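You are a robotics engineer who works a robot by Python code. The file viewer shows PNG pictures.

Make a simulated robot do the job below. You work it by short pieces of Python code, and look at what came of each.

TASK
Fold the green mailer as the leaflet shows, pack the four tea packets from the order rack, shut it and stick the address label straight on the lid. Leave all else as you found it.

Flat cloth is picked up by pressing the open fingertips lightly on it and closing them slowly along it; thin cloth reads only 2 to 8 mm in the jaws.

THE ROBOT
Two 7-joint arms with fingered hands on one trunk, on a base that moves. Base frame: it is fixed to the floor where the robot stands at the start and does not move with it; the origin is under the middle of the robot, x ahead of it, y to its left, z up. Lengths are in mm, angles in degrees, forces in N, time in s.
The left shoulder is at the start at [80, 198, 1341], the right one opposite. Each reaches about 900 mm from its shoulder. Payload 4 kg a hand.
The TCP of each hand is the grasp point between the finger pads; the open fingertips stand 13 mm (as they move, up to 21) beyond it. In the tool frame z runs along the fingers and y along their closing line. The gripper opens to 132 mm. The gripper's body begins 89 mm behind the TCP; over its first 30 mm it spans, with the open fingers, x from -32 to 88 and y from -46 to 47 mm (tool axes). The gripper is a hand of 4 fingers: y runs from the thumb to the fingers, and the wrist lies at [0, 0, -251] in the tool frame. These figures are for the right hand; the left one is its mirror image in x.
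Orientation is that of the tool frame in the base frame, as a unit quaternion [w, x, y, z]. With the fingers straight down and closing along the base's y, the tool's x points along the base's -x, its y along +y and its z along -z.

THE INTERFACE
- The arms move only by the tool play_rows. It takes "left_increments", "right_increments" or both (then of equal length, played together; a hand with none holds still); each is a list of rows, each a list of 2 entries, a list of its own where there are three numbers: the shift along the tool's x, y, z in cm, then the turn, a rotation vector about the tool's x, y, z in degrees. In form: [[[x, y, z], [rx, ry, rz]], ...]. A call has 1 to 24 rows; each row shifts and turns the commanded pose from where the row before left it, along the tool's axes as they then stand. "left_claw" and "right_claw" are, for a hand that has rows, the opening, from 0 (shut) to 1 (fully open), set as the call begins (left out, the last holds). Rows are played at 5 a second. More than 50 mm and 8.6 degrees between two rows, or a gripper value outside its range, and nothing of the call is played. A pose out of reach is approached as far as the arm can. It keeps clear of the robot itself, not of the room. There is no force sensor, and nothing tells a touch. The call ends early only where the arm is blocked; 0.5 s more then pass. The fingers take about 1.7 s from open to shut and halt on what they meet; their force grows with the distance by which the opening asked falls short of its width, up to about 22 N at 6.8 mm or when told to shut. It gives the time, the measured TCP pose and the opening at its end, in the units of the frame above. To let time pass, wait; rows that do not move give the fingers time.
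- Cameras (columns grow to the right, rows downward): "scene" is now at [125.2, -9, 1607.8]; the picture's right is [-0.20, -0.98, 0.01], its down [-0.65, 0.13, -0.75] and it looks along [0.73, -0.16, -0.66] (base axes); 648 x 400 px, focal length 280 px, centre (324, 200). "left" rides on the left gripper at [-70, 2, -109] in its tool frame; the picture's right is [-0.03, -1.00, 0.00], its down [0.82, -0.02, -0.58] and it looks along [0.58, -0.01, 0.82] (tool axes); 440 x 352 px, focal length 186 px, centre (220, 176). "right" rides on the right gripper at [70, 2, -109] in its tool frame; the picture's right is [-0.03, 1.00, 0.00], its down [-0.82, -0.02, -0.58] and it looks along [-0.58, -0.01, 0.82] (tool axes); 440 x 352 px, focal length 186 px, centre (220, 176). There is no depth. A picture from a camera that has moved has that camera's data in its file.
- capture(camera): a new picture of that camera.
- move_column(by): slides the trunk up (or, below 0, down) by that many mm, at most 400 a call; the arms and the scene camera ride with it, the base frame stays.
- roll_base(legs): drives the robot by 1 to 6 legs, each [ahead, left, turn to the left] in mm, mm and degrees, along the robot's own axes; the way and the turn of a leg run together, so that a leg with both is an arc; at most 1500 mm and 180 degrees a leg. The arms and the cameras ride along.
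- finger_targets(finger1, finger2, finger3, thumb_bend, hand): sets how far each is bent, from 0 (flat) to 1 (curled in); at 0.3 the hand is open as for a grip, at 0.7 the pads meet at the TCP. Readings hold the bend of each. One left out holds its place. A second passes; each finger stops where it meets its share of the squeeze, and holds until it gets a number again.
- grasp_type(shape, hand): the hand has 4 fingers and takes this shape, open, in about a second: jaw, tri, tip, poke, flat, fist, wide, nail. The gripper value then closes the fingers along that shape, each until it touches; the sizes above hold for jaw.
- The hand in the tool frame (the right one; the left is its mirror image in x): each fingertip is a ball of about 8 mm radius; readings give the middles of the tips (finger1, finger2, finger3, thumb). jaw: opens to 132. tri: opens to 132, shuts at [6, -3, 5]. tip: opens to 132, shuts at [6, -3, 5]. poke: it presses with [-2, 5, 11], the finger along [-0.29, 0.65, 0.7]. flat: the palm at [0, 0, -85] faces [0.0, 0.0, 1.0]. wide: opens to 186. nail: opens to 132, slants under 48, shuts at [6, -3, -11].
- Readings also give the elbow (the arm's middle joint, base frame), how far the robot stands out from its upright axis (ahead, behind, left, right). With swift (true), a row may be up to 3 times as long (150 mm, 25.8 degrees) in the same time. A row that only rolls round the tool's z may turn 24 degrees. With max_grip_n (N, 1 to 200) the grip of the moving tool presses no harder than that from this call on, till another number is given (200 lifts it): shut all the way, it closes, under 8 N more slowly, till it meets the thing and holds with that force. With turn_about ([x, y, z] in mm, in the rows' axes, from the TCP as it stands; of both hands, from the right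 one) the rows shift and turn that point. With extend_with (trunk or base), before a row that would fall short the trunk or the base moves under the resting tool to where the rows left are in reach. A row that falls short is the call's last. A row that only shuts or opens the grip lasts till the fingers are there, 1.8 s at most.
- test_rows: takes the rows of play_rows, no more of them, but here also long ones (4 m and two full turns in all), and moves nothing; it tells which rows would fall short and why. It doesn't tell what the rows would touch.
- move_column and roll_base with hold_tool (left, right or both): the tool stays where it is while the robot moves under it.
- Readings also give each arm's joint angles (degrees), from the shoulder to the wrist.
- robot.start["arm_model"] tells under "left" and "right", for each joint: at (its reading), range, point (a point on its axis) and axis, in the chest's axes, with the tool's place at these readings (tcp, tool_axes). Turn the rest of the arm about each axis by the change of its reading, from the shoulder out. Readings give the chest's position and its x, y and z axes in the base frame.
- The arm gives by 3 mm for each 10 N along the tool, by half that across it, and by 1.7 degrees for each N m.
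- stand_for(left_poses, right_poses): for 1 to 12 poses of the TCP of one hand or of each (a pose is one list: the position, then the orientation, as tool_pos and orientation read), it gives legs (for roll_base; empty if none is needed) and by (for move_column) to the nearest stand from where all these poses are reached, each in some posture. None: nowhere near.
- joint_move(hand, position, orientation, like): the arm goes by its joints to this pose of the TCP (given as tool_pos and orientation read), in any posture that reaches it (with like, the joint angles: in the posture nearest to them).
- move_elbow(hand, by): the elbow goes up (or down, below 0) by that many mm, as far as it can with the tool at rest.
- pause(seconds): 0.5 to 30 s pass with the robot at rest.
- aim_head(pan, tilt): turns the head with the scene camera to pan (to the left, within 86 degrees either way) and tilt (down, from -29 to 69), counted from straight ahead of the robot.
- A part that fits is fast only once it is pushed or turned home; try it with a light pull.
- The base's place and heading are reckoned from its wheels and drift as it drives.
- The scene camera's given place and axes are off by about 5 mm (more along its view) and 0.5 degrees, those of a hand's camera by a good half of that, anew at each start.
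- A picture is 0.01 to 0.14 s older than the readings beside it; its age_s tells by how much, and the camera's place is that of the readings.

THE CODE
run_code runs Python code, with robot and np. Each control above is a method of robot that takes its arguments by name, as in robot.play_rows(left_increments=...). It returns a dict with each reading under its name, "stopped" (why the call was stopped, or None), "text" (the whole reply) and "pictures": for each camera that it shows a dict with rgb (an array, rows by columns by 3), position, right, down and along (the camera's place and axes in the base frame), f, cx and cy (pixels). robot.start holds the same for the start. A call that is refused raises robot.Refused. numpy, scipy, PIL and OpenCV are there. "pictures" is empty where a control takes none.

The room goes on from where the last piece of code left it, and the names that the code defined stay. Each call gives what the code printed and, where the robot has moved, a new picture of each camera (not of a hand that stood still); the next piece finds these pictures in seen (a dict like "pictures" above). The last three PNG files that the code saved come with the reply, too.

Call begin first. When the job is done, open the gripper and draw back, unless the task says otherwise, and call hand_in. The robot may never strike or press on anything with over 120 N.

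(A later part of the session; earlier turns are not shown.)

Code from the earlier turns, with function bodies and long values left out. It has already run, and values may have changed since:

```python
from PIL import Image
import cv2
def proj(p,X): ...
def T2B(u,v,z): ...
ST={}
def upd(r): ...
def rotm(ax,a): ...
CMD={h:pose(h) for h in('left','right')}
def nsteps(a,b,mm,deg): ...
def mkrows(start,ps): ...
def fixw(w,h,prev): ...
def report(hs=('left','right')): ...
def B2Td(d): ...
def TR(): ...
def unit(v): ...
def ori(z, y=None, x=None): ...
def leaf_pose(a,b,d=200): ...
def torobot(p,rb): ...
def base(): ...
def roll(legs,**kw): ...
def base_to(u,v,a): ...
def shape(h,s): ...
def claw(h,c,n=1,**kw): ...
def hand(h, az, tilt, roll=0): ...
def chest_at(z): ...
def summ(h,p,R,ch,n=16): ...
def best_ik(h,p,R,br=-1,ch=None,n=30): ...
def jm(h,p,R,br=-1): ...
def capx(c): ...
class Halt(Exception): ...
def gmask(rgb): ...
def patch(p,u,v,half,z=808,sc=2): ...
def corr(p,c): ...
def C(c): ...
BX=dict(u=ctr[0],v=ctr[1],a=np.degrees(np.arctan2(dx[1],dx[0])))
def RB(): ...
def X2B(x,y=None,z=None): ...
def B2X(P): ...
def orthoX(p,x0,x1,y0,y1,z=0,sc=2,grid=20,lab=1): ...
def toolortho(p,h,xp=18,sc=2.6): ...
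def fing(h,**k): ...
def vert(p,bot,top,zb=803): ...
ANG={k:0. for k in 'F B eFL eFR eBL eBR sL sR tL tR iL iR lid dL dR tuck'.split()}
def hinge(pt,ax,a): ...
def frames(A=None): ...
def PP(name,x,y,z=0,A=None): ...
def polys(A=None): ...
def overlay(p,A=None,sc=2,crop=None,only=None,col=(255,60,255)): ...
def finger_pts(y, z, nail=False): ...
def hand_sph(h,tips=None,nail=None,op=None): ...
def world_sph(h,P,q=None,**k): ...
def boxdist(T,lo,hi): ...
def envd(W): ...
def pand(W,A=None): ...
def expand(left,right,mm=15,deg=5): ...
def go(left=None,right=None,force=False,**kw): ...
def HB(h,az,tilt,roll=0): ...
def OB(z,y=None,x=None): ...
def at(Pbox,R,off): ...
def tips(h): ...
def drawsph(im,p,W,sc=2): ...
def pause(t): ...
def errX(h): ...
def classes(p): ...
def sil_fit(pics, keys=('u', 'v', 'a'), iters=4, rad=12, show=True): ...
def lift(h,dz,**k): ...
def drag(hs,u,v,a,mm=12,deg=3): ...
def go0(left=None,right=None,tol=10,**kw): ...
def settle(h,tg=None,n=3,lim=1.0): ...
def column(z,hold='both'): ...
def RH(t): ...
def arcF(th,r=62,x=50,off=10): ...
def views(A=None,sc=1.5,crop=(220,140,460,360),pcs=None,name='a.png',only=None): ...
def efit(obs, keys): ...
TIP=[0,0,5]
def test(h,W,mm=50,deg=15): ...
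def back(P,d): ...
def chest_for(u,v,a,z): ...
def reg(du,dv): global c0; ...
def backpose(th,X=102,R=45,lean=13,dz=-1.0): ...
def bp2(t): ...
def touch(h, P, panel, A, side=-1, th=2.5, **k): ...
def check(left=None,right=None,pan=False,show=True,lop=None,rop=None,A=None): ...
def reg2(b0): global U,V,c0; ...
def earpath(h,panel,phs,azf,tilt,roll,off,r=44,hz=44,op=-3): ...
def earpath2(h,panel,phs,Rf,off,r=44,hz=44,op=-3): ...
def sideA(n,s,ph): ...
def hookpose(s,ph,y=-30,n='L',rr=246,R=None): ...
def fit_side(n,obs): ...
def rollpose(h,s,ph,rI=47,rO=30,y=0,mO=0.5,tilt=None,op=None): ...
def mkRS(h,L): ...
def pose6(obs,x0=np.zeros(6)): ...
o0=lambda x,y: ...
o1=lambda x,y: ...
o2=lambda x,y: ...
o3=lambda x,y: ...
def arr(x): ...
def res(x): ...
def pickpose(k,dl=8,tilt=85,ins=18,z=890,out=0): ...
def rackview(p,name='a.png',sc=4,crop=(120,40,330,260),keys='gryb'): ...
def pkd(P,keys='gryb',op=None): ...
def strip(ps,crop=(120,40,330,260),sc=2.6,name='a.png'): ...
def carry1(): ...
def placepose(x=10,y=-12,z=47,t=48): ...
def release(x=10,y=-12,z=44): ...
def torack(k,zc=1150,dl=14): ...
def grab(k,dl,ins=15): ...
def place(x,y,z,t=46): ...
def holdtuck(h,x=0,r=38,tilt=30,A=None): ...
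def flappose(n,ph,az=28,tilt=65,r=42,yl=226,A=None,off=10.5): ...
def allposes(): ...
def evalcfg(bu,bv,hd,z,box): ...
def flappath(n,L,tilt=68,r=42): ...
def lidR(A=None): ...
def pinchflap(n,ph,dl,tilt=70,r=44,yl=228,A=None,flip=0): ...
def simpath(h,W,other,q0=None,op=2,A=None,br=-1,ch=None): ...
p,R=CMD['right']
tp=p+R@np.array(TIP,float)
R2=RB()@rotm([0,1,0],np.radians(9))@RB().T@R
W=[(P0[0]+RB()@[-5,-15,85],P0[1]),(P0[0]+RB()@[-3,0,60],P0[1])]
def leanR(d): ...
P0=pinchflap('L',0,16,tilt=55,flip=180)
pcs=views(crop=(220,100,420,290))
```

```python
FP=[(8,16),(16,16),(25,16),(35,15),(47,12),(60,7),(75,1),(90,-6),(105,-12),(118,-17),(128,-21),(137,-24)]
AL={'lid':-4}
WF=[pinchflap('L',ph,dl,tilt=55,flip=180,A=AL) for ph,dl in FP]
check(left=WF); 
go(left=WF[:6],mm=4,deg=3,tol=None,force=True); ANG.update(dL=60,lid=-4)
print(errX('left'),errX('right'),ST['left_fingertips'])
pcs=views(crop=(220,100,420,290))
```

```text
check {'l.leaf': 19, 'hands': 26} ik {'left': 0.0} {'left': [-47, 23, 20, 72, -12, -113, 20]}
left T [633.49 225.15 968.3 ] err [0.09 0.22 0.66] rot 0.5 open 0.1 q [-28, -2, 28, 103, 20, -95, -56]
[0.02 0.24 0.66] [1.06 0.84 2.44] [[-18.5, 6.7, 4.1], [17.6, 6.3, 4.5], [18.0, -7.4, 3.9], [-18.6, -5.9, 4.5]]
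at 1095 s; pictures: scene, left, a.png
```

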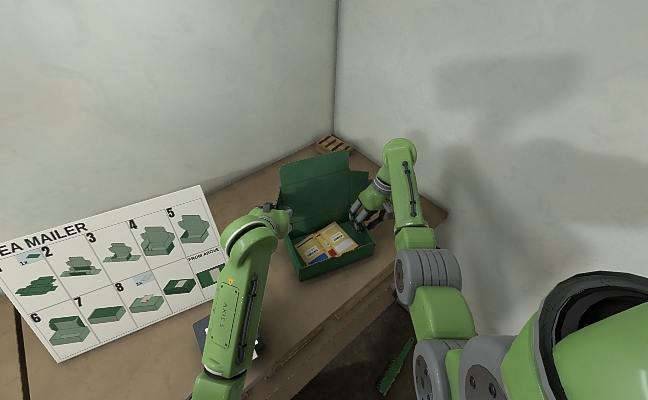

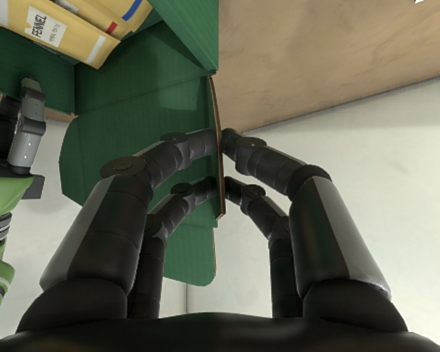

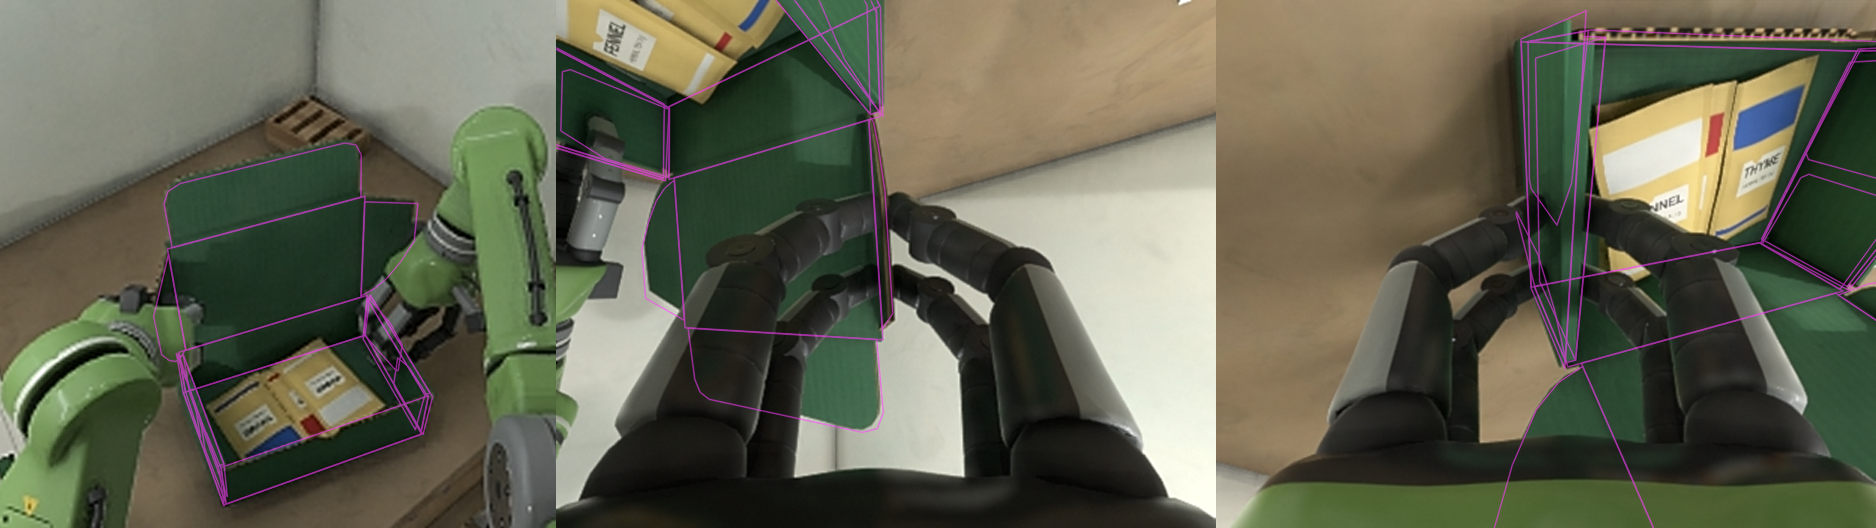

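```python
go(left=WF[6:],mm=4,deg=3,tol=None,force=True); ANG.update(dL=137)
print(errX('left'),errX('right'),ST['left_fingertips'])
pcs=views(crop=(220,100,420,290))
```

```text
left T [691.01 212.65 966.1 ] err [ 1.34  0.03 -0.65] rot 0.6 open 0.1 q [-48, 22, 22, 71, -13, -114, 21]
[ 1.26  0.46 -0.65] [-0.46  0.89  3.34] [[-18.5, 7.0, 5.2], [17.9, 8.5, 5.9], [17.6, -4.0, 2.9], [-18.4, -5.7, 4.2]]
at 1100 s; pictures: scene, left, a.png
```

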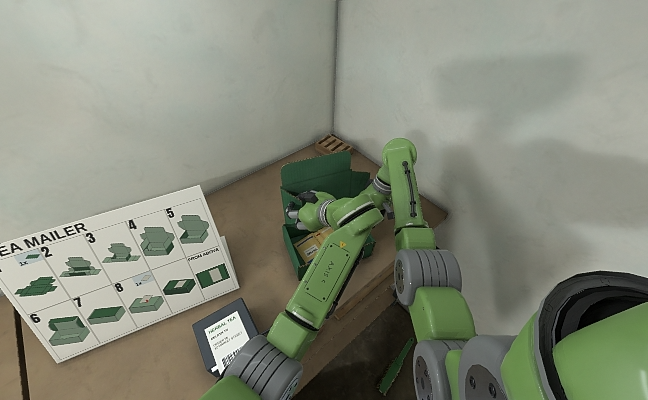

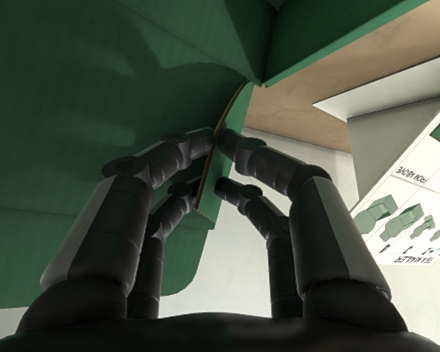

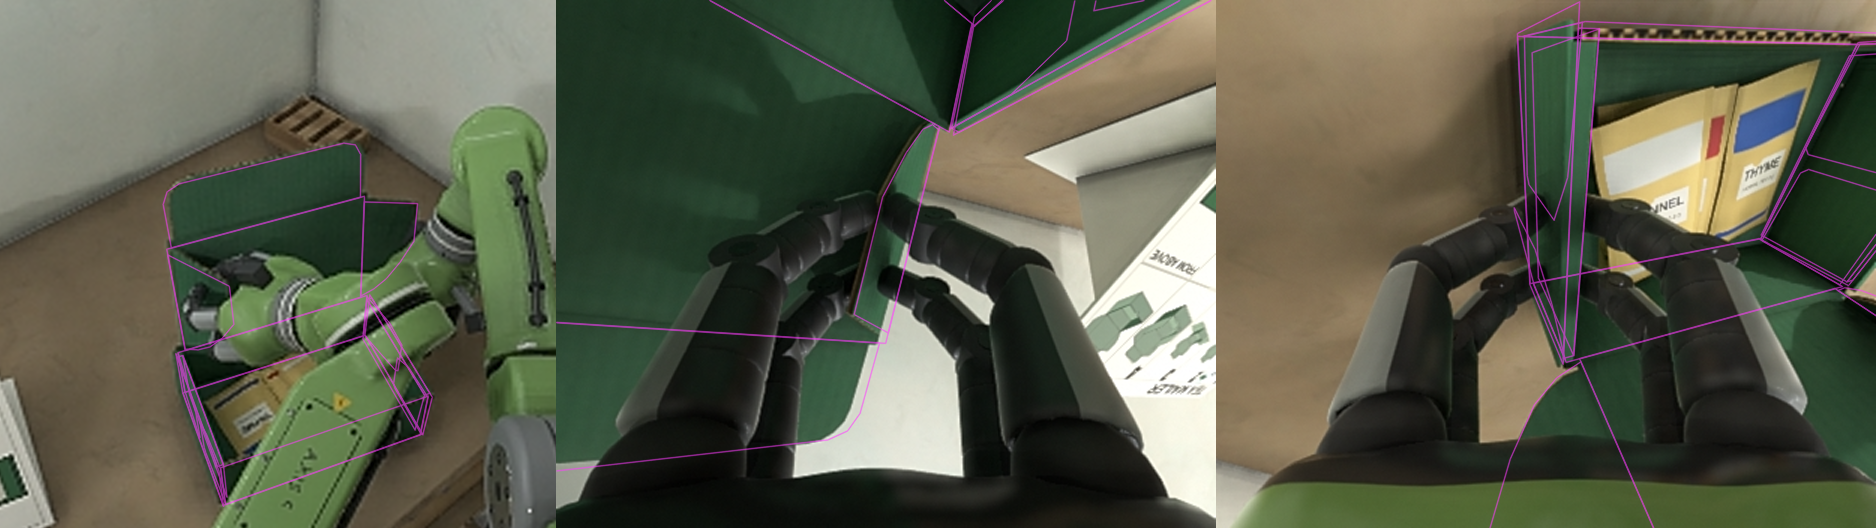

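```python
go(left=[WF[10],WF[9],WF[8]],mm=4,deg=3,tol=None,force=True)
claw('left',0.36,5); pause(0.5)
go(left=back(CMD['left'],45),mm=8,tol=None,force=True)
ANG.update(dL=93,lid=-3)
pcs=views(crop=(220,100,420,290)); Image.fromarray(overlay(pcs[1],sc=3,only=['dL','lid','iL','sL'])).save('b.png')
```

```text
left T [666.31 208.68 968.2 ] err [1.73 0.19 0.01] rot 0.5 open 0.1 q [-42, 7, 28, 89, -3, -104, -10]
left T [653.4  178.13 995.6 ] err [-0.49  2.34 -1.59] rot 0.3 open 46.7 q [-46, 4, 33, 94, 0, -115, -7]
at 1107 s; pictures: scene, left, a.png, b.png
```

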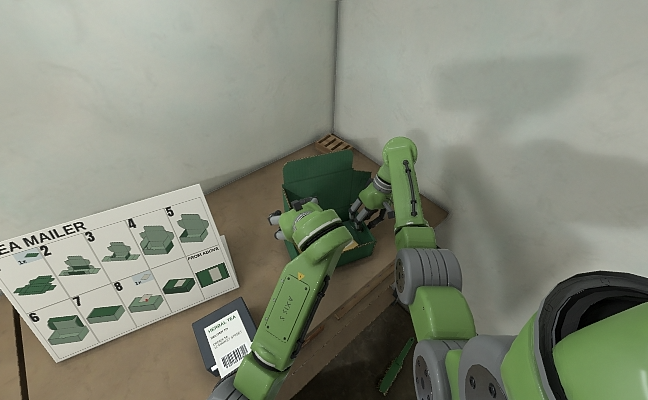

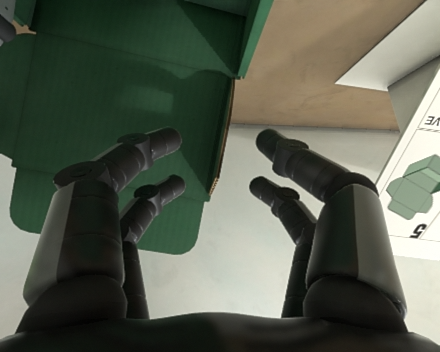

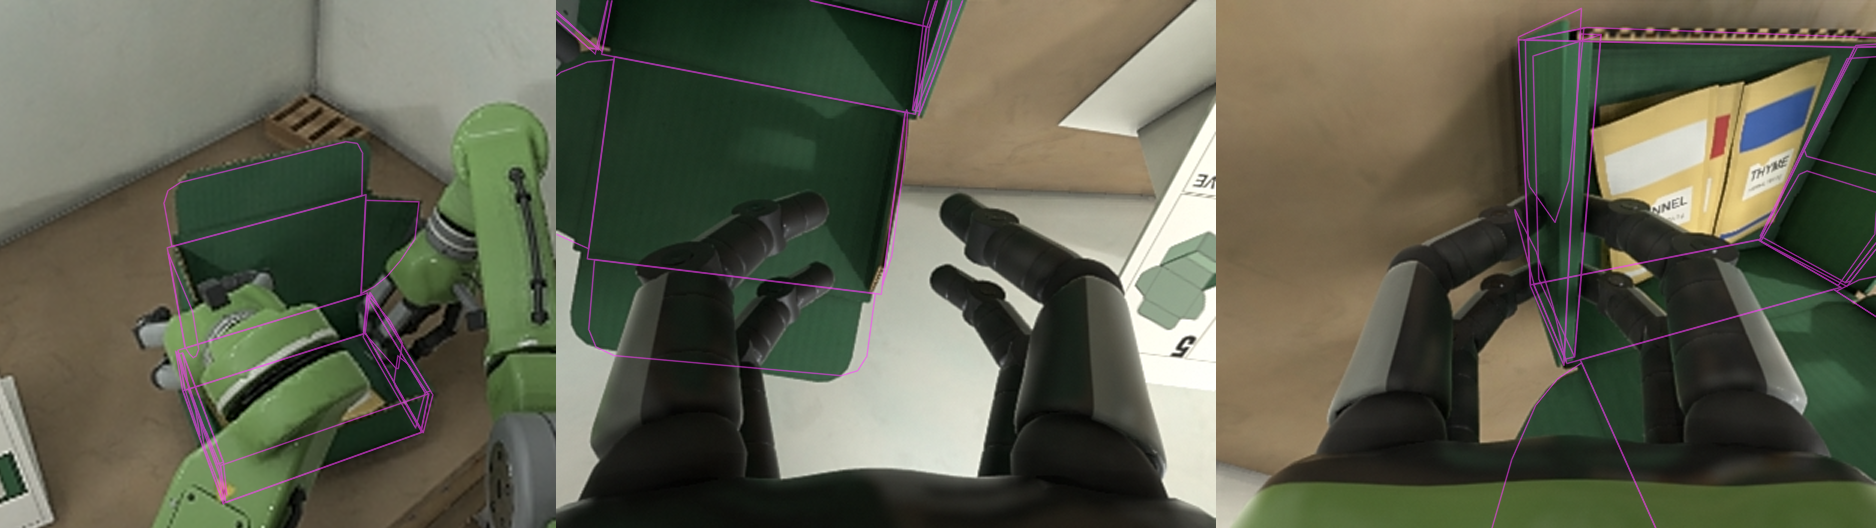

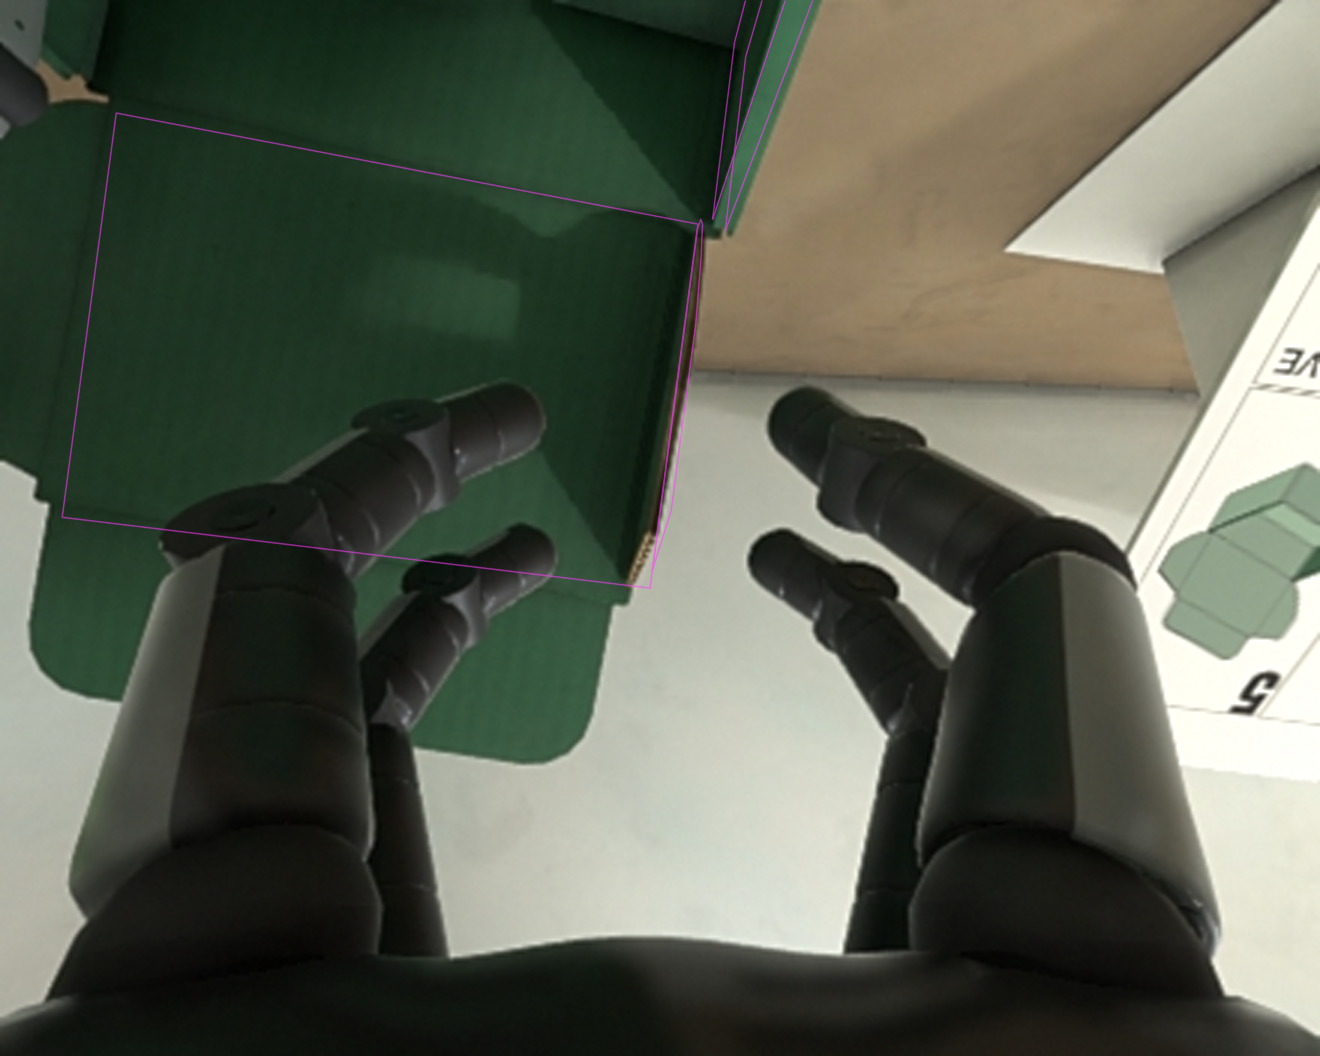

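```python
claw('right',0.25,4); pause(0.5)
pcs=[C('scene'),C('left'),C('right')]; sil_fit(pcs,('u','v','a','lid'),rad=5,iters=3); views(pcs=pcs,crop=(220,100,420,290))
sc=8; im=overlay(pcs[1],sc=sc,only=['dL','iL','sL'],crop=(190,50,270,215)); im0=cv2.resize(pcs[1]['rgb'][50:215,190:270],None,fx=sc,fy=sc,interpolation=cv2.INTER_CUBIC)
Image.fromarray(np.hstack([np.clip(im0*1.6,0,255).astype(np.uint8),im])).save('b.png')
for a in (88,93,98): print(a,[np.round((proj(pcs[1],X2B(PP('dL',x,y,-1.25,{'dL':a})))-[190,50])*sc).tolist() for x,y in((-102,276),(-164,255),(-164,204),(-102,145))])
```

```text
fit {'u': 739.3, 'v': 142.9, 'a': -17.9, 'lid': -2.2} n 364 med 0.85
88 [[244.0, 1127.0], [355.0, 965.0], [419.0, 454.0], [362.0, 204.0]]
93 [[245.0, 1127.0], [301.0, 958.0], [366.0, 445.0], [362.0, 204.0]]
98 [[245.0, 1127.0], [246.0, 951.0], [311.0, 438.0], [362.0, 203.0]]
at 1109 s; pictures: scene, right, a.png, b.png
```

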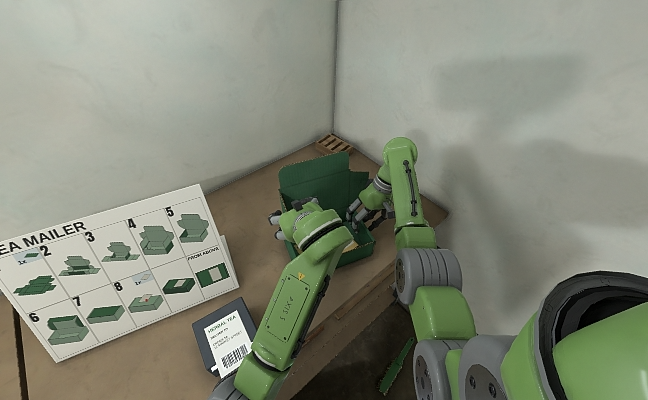

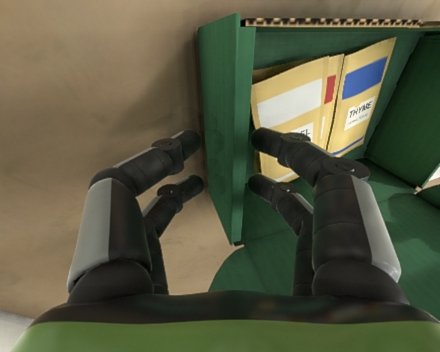

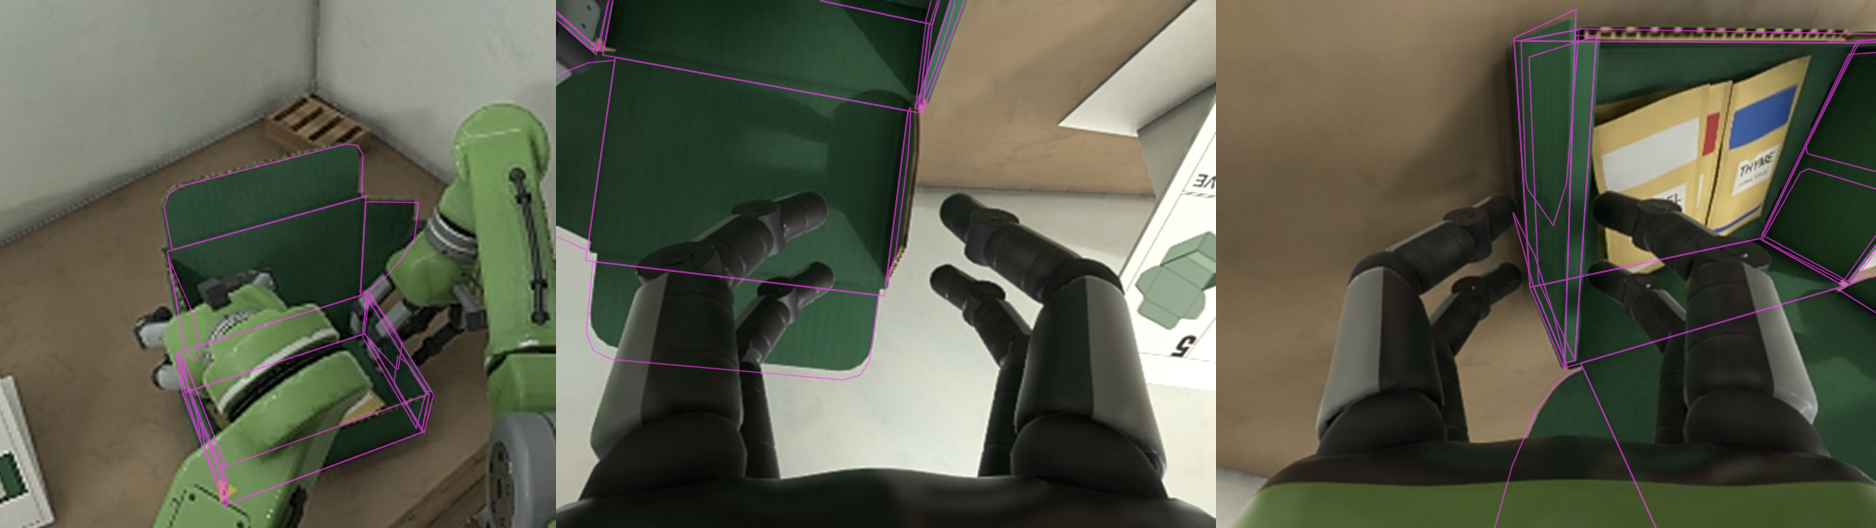

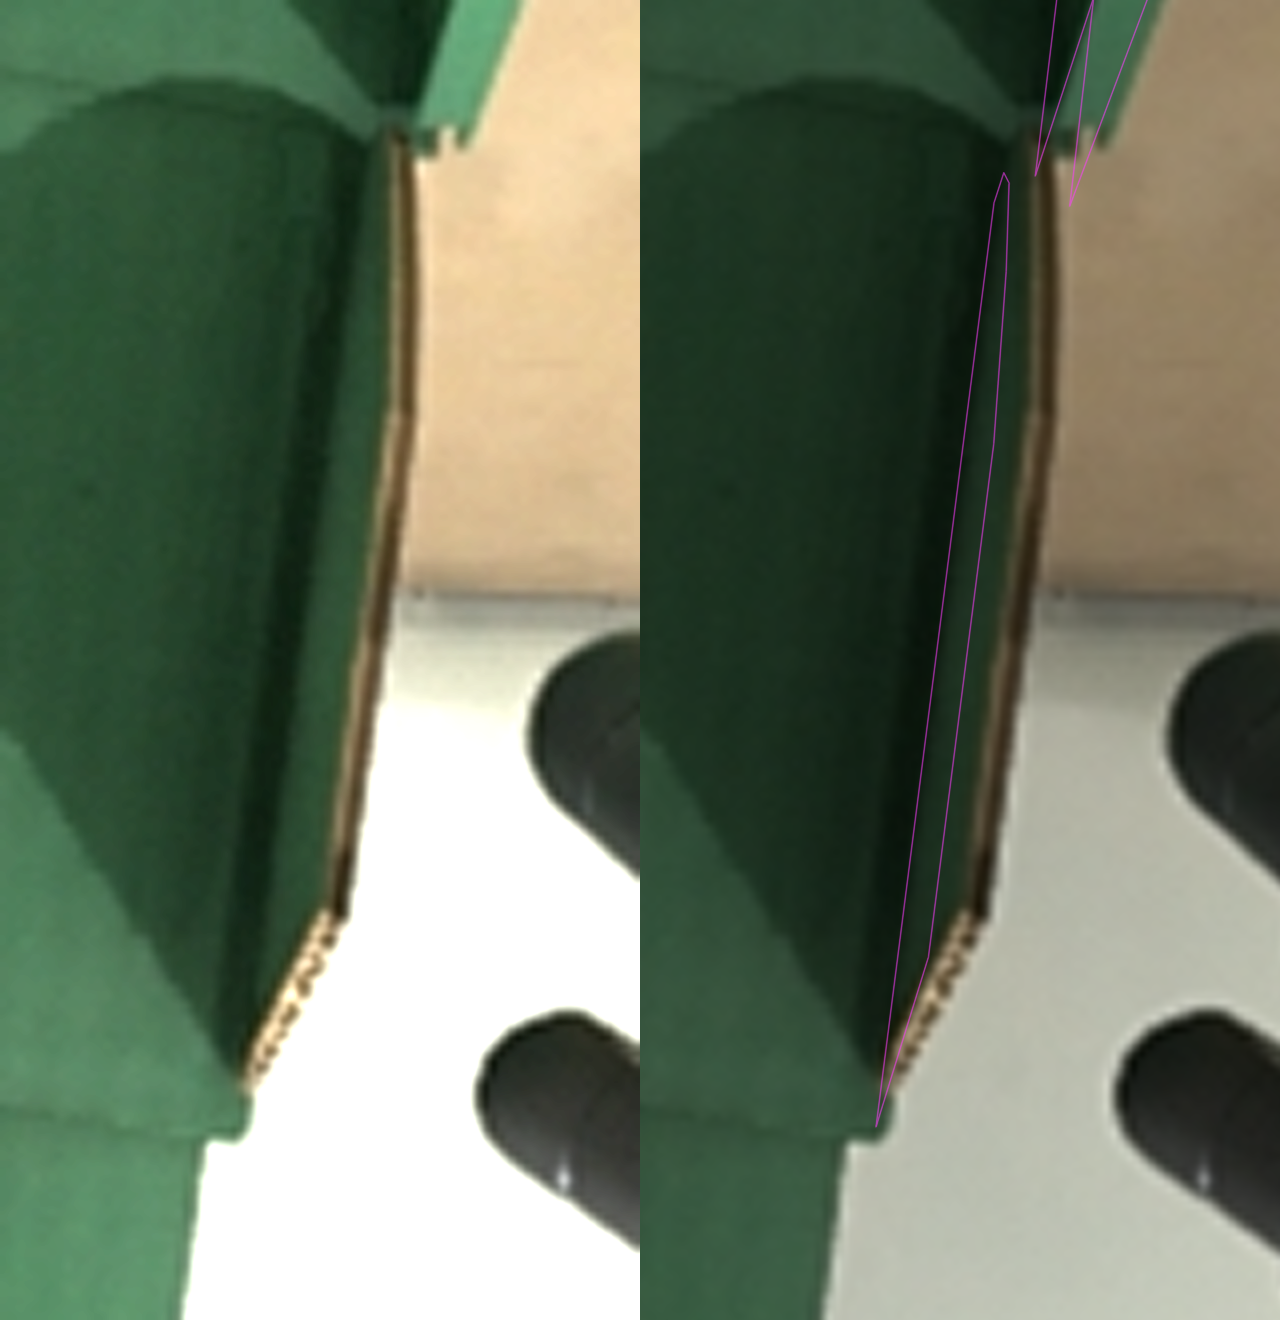

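```python
go(right=at([110,8,50],HB('right',180,18,-90),TIP),mm=4,deg=3,tol=None,force=True); claw('right',0,6); lift('right',-3.5,mm=2)
ANG.update(dL=90); AL={'lid':-3}
FP2=[(90,-14),(105,-16),(118,-19),(128,-21),(137,-23),(143,-25)]
WF=[pinchflap('L',ph,dl,tilt=55,flip=180,A=AL) for ph,dl in FP2]
check(left=[back(WF[0],30)]+WF,lop=2); print({k:v for k,v in pand(world_sph('left',WF[-1],op=2),{'dL':143}).items() if v[0]<20})
go(left=[back(WF[0],35),WF[0]],mm=6,force=True); settle('left'); claw('left',0,7)
go(left=WF[1:],mm=4,deg=3,tol=None,force=True); ANG.update(dL=143); pa=C('left')
go(left=WF[-2:0:-1],mm=4,deg=3,tol=None,force=True); claw('left',0.36,5); claw('right',0.25,4)
go(left=back(CMD['left'],45),mm=8,tol=None,force=True); ANG.update(dL=95)
pcs=[C('scene'),C('left'),C('right')]; sil_fit(pcs,('u','v','a','lid'),rad=5,iters=3)
def flapview(p,n,crop,sc=6):
    im=overlay(p,sc=sc,only=['d'+n,'i'+n,'s'+n],crop=crop); im0=cv2.resize(p['rgb'][crop[1]:crop[3],crop[0]:crop[2]],None,fx=sc,fy=sc,interpolation=cv2.INTER_CUBIC)
    Image.fromarray(np.hstack([np.clip(im0*1.6,0,255).astype(np.uint8),im])).save('b.png'); sg=-1 if n=='L' else 1
    for a in (88,93,98): print(a,[np.round((proj(p,X2B(PP('d'+n,sg*x,y,-1.25,{'d'+n:a})))-crop[:2])*sc).tolist() for x,y in((102,276),(164,255),(164,204),(102,145))])
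flapview(pcs[1],'L',(180,45,280,215))
```

```text
right T [846.96 118.07 859.8 ] err [-0.95  1.92  0.04] rot 0.2 open 33.4 q [16, 16, 50, 36, 70, -137, -56]
right T [847.96 115.81 858.  ] err [ 0.06 -0.34  1.74] rot 0.5 open 6.9 q [16, 16, 49, 36, 69, -137, -57]
check {'hands': 5} ik {'left': 0.3} {'left': [-48, 26, 20, 66, -14, -116, 29]}
{'lid': (7.7, 9), 'dL': (-1.2, 0)}
left T [649.52 207.1  967.5 ] err [-0.98 -0.6  -0.09] rot 0.4 open 46.7 q [-35, -3, 30, 99, 8, -93, -31]
left T [694.46 212.3  963.4 ] err [ 2.22  0.77 -2.56] rot 0.9 open 0.0 q [-49, 26, 21, 64, -15, -116, 29]
left T [663.43 204.9  967.  ] err [ 0.9   0.06 -0.47] rot 0.5 open 0.0 q [-42, 2, 30, 91, -4, -99, -13]
left T [653.61 173.48 994.5 ] err [ 4.57  1.19 -0.95] rot 0.4 open 47.3 q [-46, -2, 34, 96, -2, -107, -10]
fit {'u': 742.1, 'v': 145.4, 'a': -18.5, 'lid': -1.2} n 321 med 0.75
88 [[242.0, 868.0], [309.0, 755.0], [374.0, 388.0], [361.0, 196.0]]
93 [[242.0, 868.0], [270.0, 749.0], [335.0, 380.0], [361.0, 196.0]]
98 [[242.0, 868.0], [231.0, 742.0], [296.0, 374.0], [361.0, 196.0]]
at 1132 s; pictures: scene, left, b.png
```

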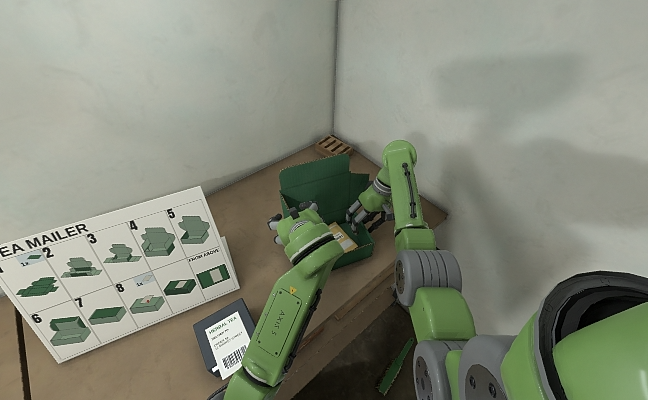

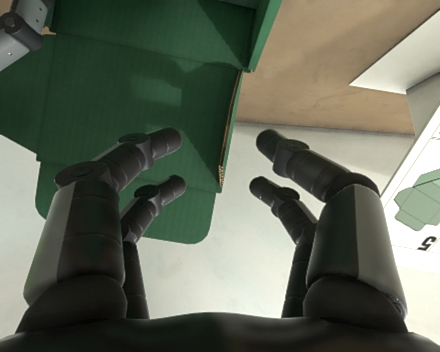

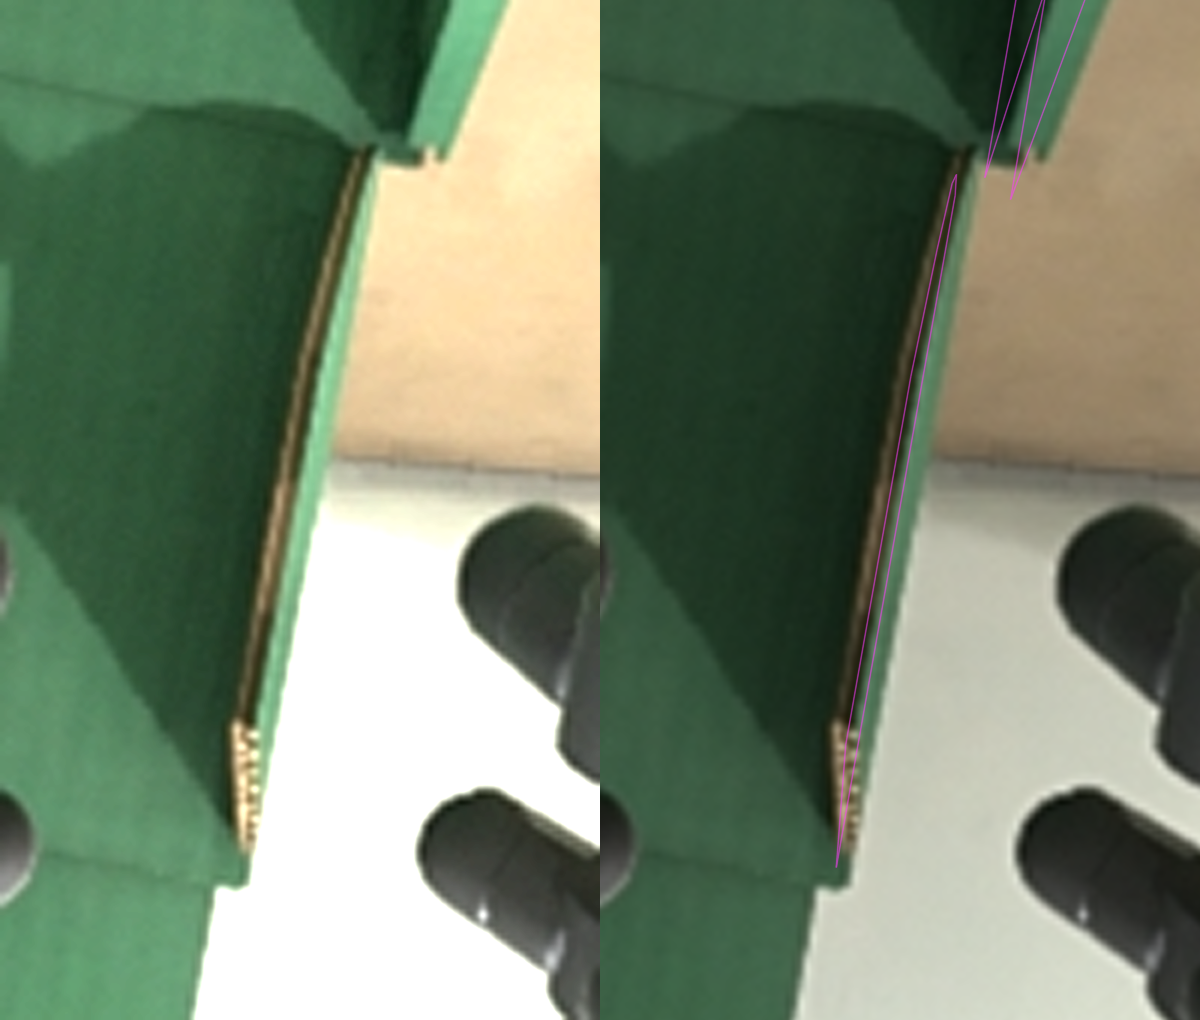

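```python
ANG.update(dL=98,lid=-2)
FPR=[(0,16),(8,16),(16,16),(25,16),(35,15),(47,12),(60,7),(75,1),(90,-6),(105,-12),(118,-17),(128,-21),(135,-23),(141,-25)]
old=dict(BX)
for box in ((695,150,-25),(700,170,-20),(690,170,-12)):
    BX.update(u=box[0],v=box[1],a=box[2]); PL=at([-110,-38,50],HB('left',0,18,90),TIP)
    print(box,{k:v for k,v in pand(world_sph('left',PL,op=8)).items() if v[0]<25 and k[-1]!='L' or k=='dL'})
    for tl in (55,):
        for fl in (0,180):
            print(box,tl,fl,end=''); simpath('right',[pinchflap('R',ph,dl,tilt=tl,flip=fl) for ph,dl in FPR],PL)
BX.update(old)
```

```text
(695, 150, -25) {'F': (5.1, 2), 'dL': (27.8, 16)}
(695, 150, -25) 55 0  err 0 {} [28, 36, 11, 60, 111, -138, 54] [13, -7, 22, 114, 51, -99, 99] [-17, -4, 21, 109, -3, -96, 166]
(695, 150, -25) 55 180  err 0 {} [28, 32, 22, 51, 109, -136, -129] [13, -15, 36, 105, 50, -95, -83] [-17, -12, 34, 100, -5, -93, -14]
(700, 170, -20) {'F': (5.1, 2), 'dL': (27.8, 16)}
(700, 170, -20) 55 0  err 0 {'wall': 35} [25, 48, 7, 42, 105, -133, 42] [13, -4, 28, 103, 55, -98, 94] [-15, -4, 26, 102, -1, -90, 159]
(700, 170, -20) 55 180  err 0 {'wall': 35} [25, 44, 21, 29, 102, -129, -144] [13, -17, 52, 86, 52, -90, -91] [-15, -18, 50, 86, -4, -84, -21]
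(690, 170, -12) {'F': (5.1, 2), 'dL': (27.8, 16)}
(690, 170, -12) 55 0  err 0 {'wall': 35} [22, 71, -9, 21, 97, -125, 22] [14, -2, 31, 96, 62, -100, 88] [-14, -7, 30, 101, 5, -85, 150]
(690, 170, -12) 55 180  err 0 {'wall': 35} [22, 71, -7, 20, 97, -125, -158] [14, -7, 41, 89, 61, -97, -94] [-14, -13, 40, 94, 4, -83, -30]
at 1132 s; pictures: none, as the robot has not moved
```

```python
go(right=back(CMD['right'],70),mm=12,force=True,tol=None)
go(right=(X2B(190,-40,190),HB('right',170,30,-100)))
RL=HB('left',0,18,90); PL=at([-110,-36,50],RL,TIP)
W=[(X2B(-112,-40,175),HB('left',60,22,150)),back(PL,70)]
check(left=W+[PL],pan=True); go(left=W,lc=0.27); settle('left')
pcs=[C('scene'),C('left'),C('right')]; sil_fit(pcs,('u','v','a','lid'),rad=5,iters=3); views(pcs=pcs,crop=(220,100,420,290))
```

```text
right T [869.62 109.39 921.  ] err [ 1.13 -0.09 -1.83] rot 0.2 open 33.4 q [18, 19, 58, 28, 76, -145, -52]
right T [910.42  44.94 994.4 ] err [ 0.81 -2.26 -0.6 ] rot 0.6 open 33.4 q [32, 20, 76, 9, 97, -157, -50]
check {'l.table': 33, 'l.F': 8} ik {'left': 0.3} {'left': [-21, 6, 39, 68, 63, -130, -11]}
left T [607.03 156.57 925.6 ] err [ 2.64  3.05 -0.73] rot 0.6 open 36.3 q [-20, 2, 54, 65, 75, -145, 1]
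fit {'u': 739.7, 'v': 145.0, 'a': -18.2, 'lid': -1.8} n 726 med 0.75
at 1139 s; pictures: scene, right, left, a.png
```

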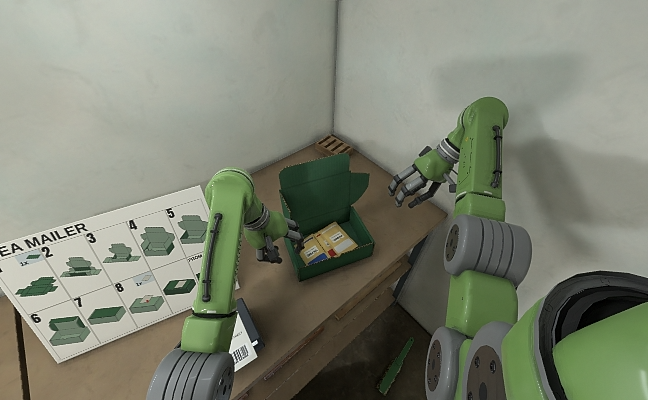

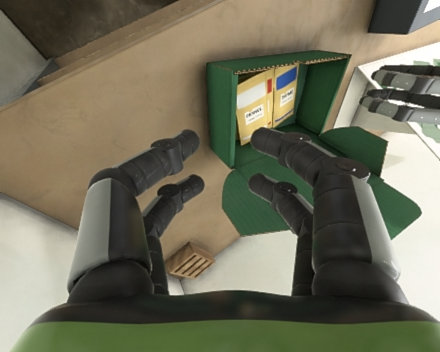

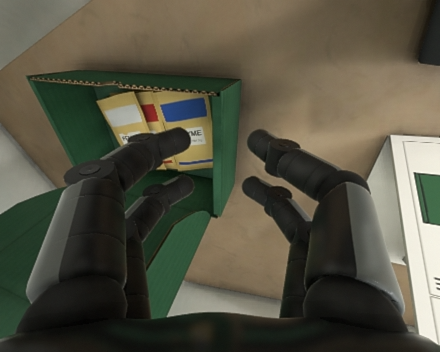

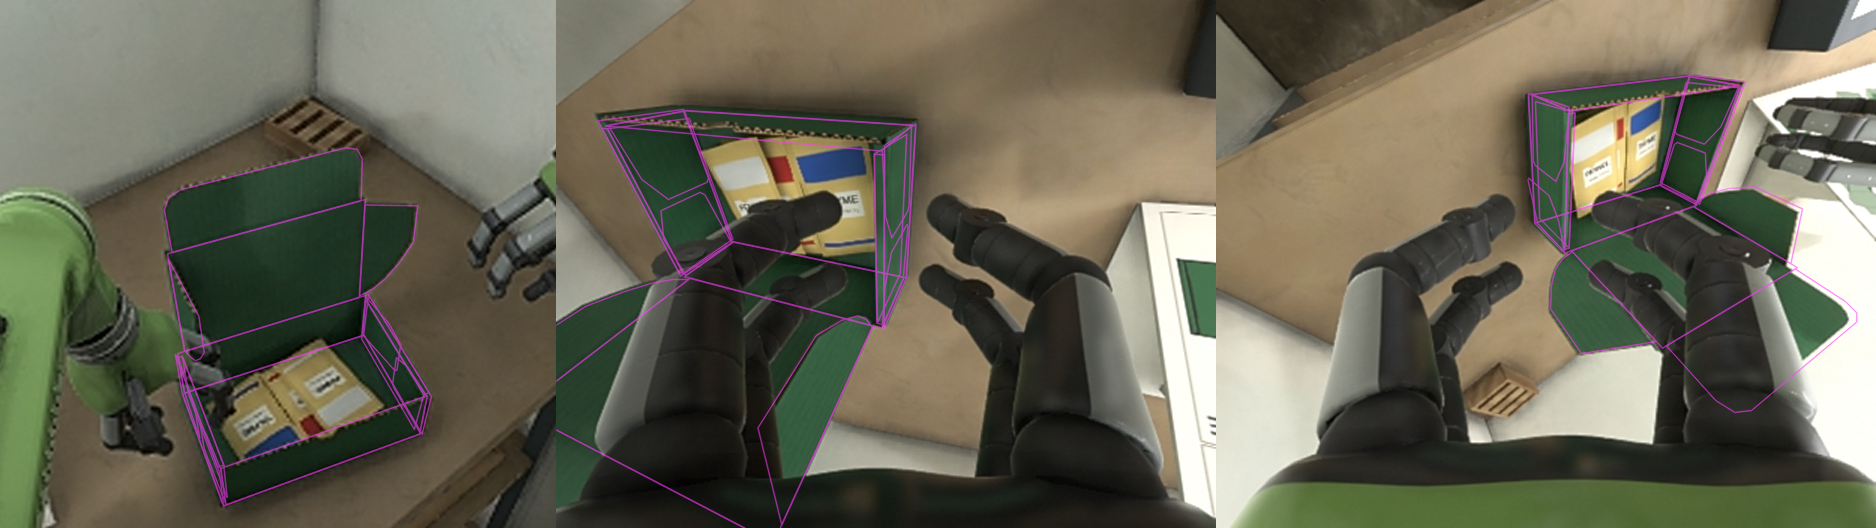

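```python
PL=at([-109.5,-36,50],RL,TIP)
go(left=[(PL[0]+RB()@[-3,0,45],RL),PL],mm=8,force=True); settle('left'); claw('left',0,6); print(np.round(tips('left'),1))
drag(['left'],700,175,-23,mm=8); lift('left',-3.5,mm=2)
P0=pinchflap('R',0,16,tilt=55,flip=180)
W=[(X2B(200,0,215),HB('right',165,42,-140)),(P0[0]+RB()@[5,0,65],P0[1])]
check(right=W+[P0],pan=True); go(right=W,rc=0.33); settle('right')
pcs=[C('scene'),C('left'),C('right')]; sil_fit(pcs,('u','v','a','lid'),rad=6,iters=4); views(pcs=pcs,crop=(220,100,420,290))
```

```text
left T [622.94 143.88 860.  ] err [ 0.   -1.65  0.24] rot 0.4 open 36.3 q [-22, 3, 42, 68, 63, -130, -10]
[[ -99.2  -53.1   54.3]
 [ -98.4  -17.2   54.3]
 [-116.6  -16.8   48.8]
 [-116.1  -53.    48.6]]
left T [583.38 186.95 857.8 ] err [-0.34  1.69 -1.96] rot 0.3 open 7.7 q [-15, 5, 42, 66, 68, -135, -17]
left T [582.03 186.4  857.3 ] err [-1.69  1.15  1.04] rot 0.3 open 7.8 q [-15, 5, 41, 66, 68, -135, -18]
check {} ik {'right': 0.3} {'right': [26, 39, 25, 35, 103, -130, -138]}
right T [ 874.22  188.04 1029.4 ] err [ 0.25 -0.28  0.88] rot 0.4 open 43.2 q [27, 38, 35, 33, 111, -139, -128]
fit {'u': 698.2, 'v': 173.0, 'a': -22.4, 'lid': -3.8} n 461 med 1.16
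at 1151 s; pictures: scene, right, left, a.png
```

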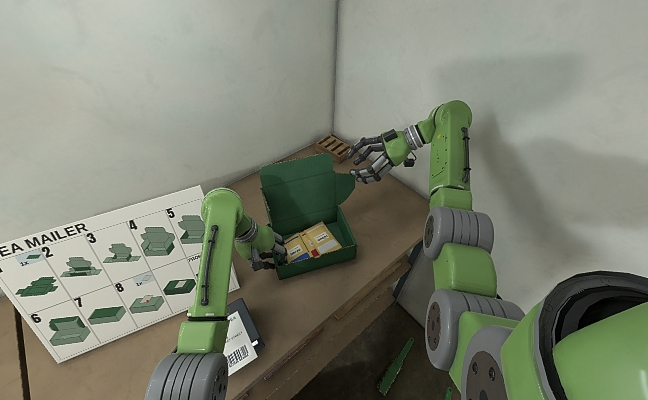

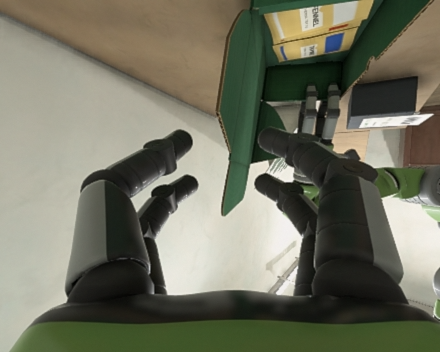

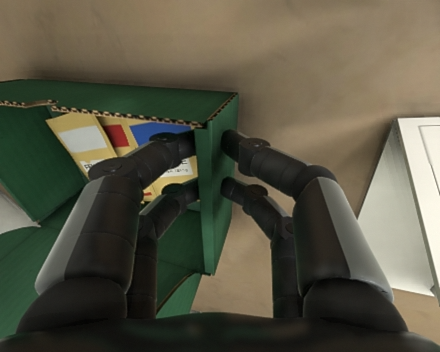

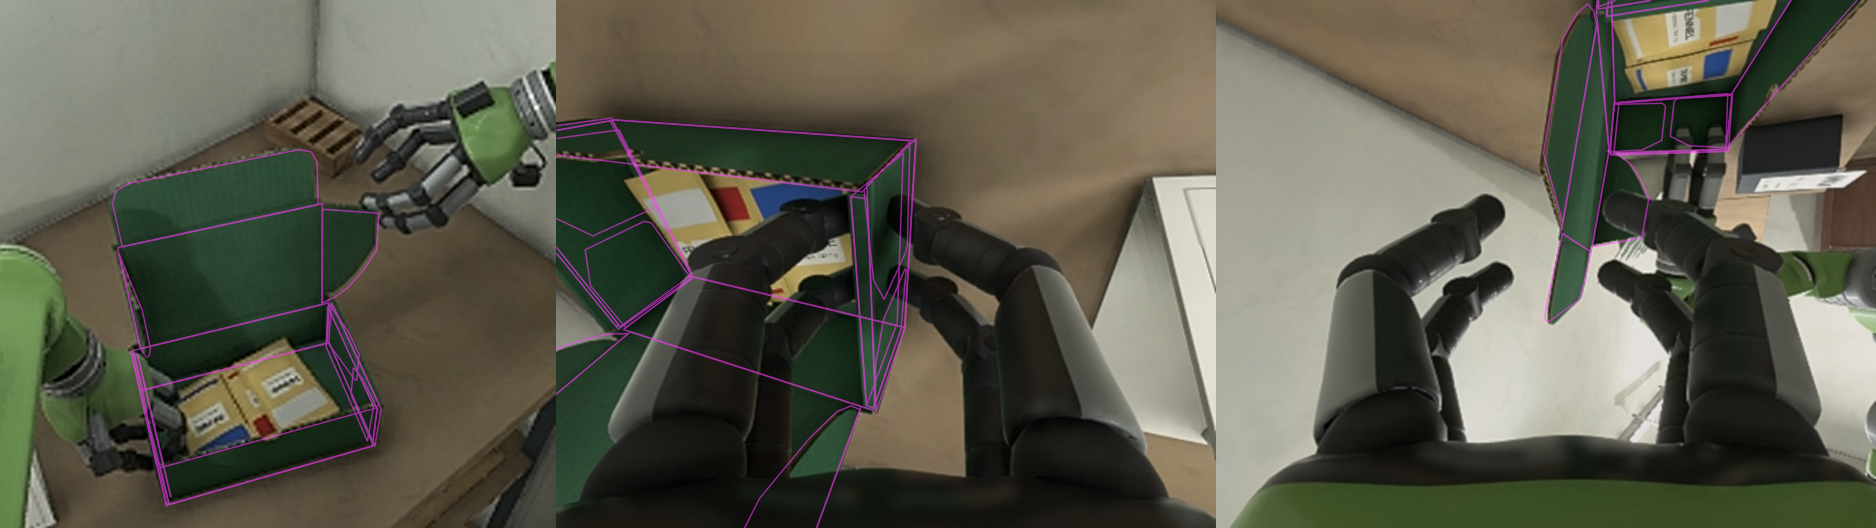

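```python
ANG.update(lid=-3.5); AL={'lid':-4}
P0=pinchflap('R',0,16,tilt=55,flip=180)
go(right=[(P0[0]+RB()@[3,0,45],P0[1]),P0],mm=8); settle('right'); claw('right',0,7); print(np.round(tips('right'),1))
WF=[pinchflap('R',ph,dl,tilt=55,flip=180,A=AL) for ph,dl in FPR[1:]]
check(right=WF)
go(right=WF[:6],mm=4,deg=3,tol=None,force=True); ANG.update(dR=60,lid=-4)
print(errX('left'),errX('right'),ST['right_fingertips'])
pcs=views(crop=(220,100,420,290))
```

```text
right T [867.66 193.83 962.8 ] err [-0.66  1.32 -0.52] rot 0.2 open 43.2 q [26, 40, 24, 33, 104, -131, -138]
[[153.2  76.8 141.2]
 [132.3  79.5 170.1]
 [135.   91.9 170.4]
 [155.7  88.9 141.3]]
check {} ik {'right': 0.0} {'right': [-16, -14, 50, 84, -3, -89, -18]}
right T [830.07 163.65 969.9 ] err [-1.37 -0.58  2.26] rot 0.6 open 0.2 q [18, -13, 50, 85, 62, -98, -99]
[-0.37  1.45  1.54] [-1.04 -1.06  2.26] [[18.0, 6.5, 3.7], [-17.4, 6.8, 4.0], [-17.7, -6.4, 5.2], [18.1, -6.2, 4.9]]
at 1162 s; pictures: scene, right, a.png
```

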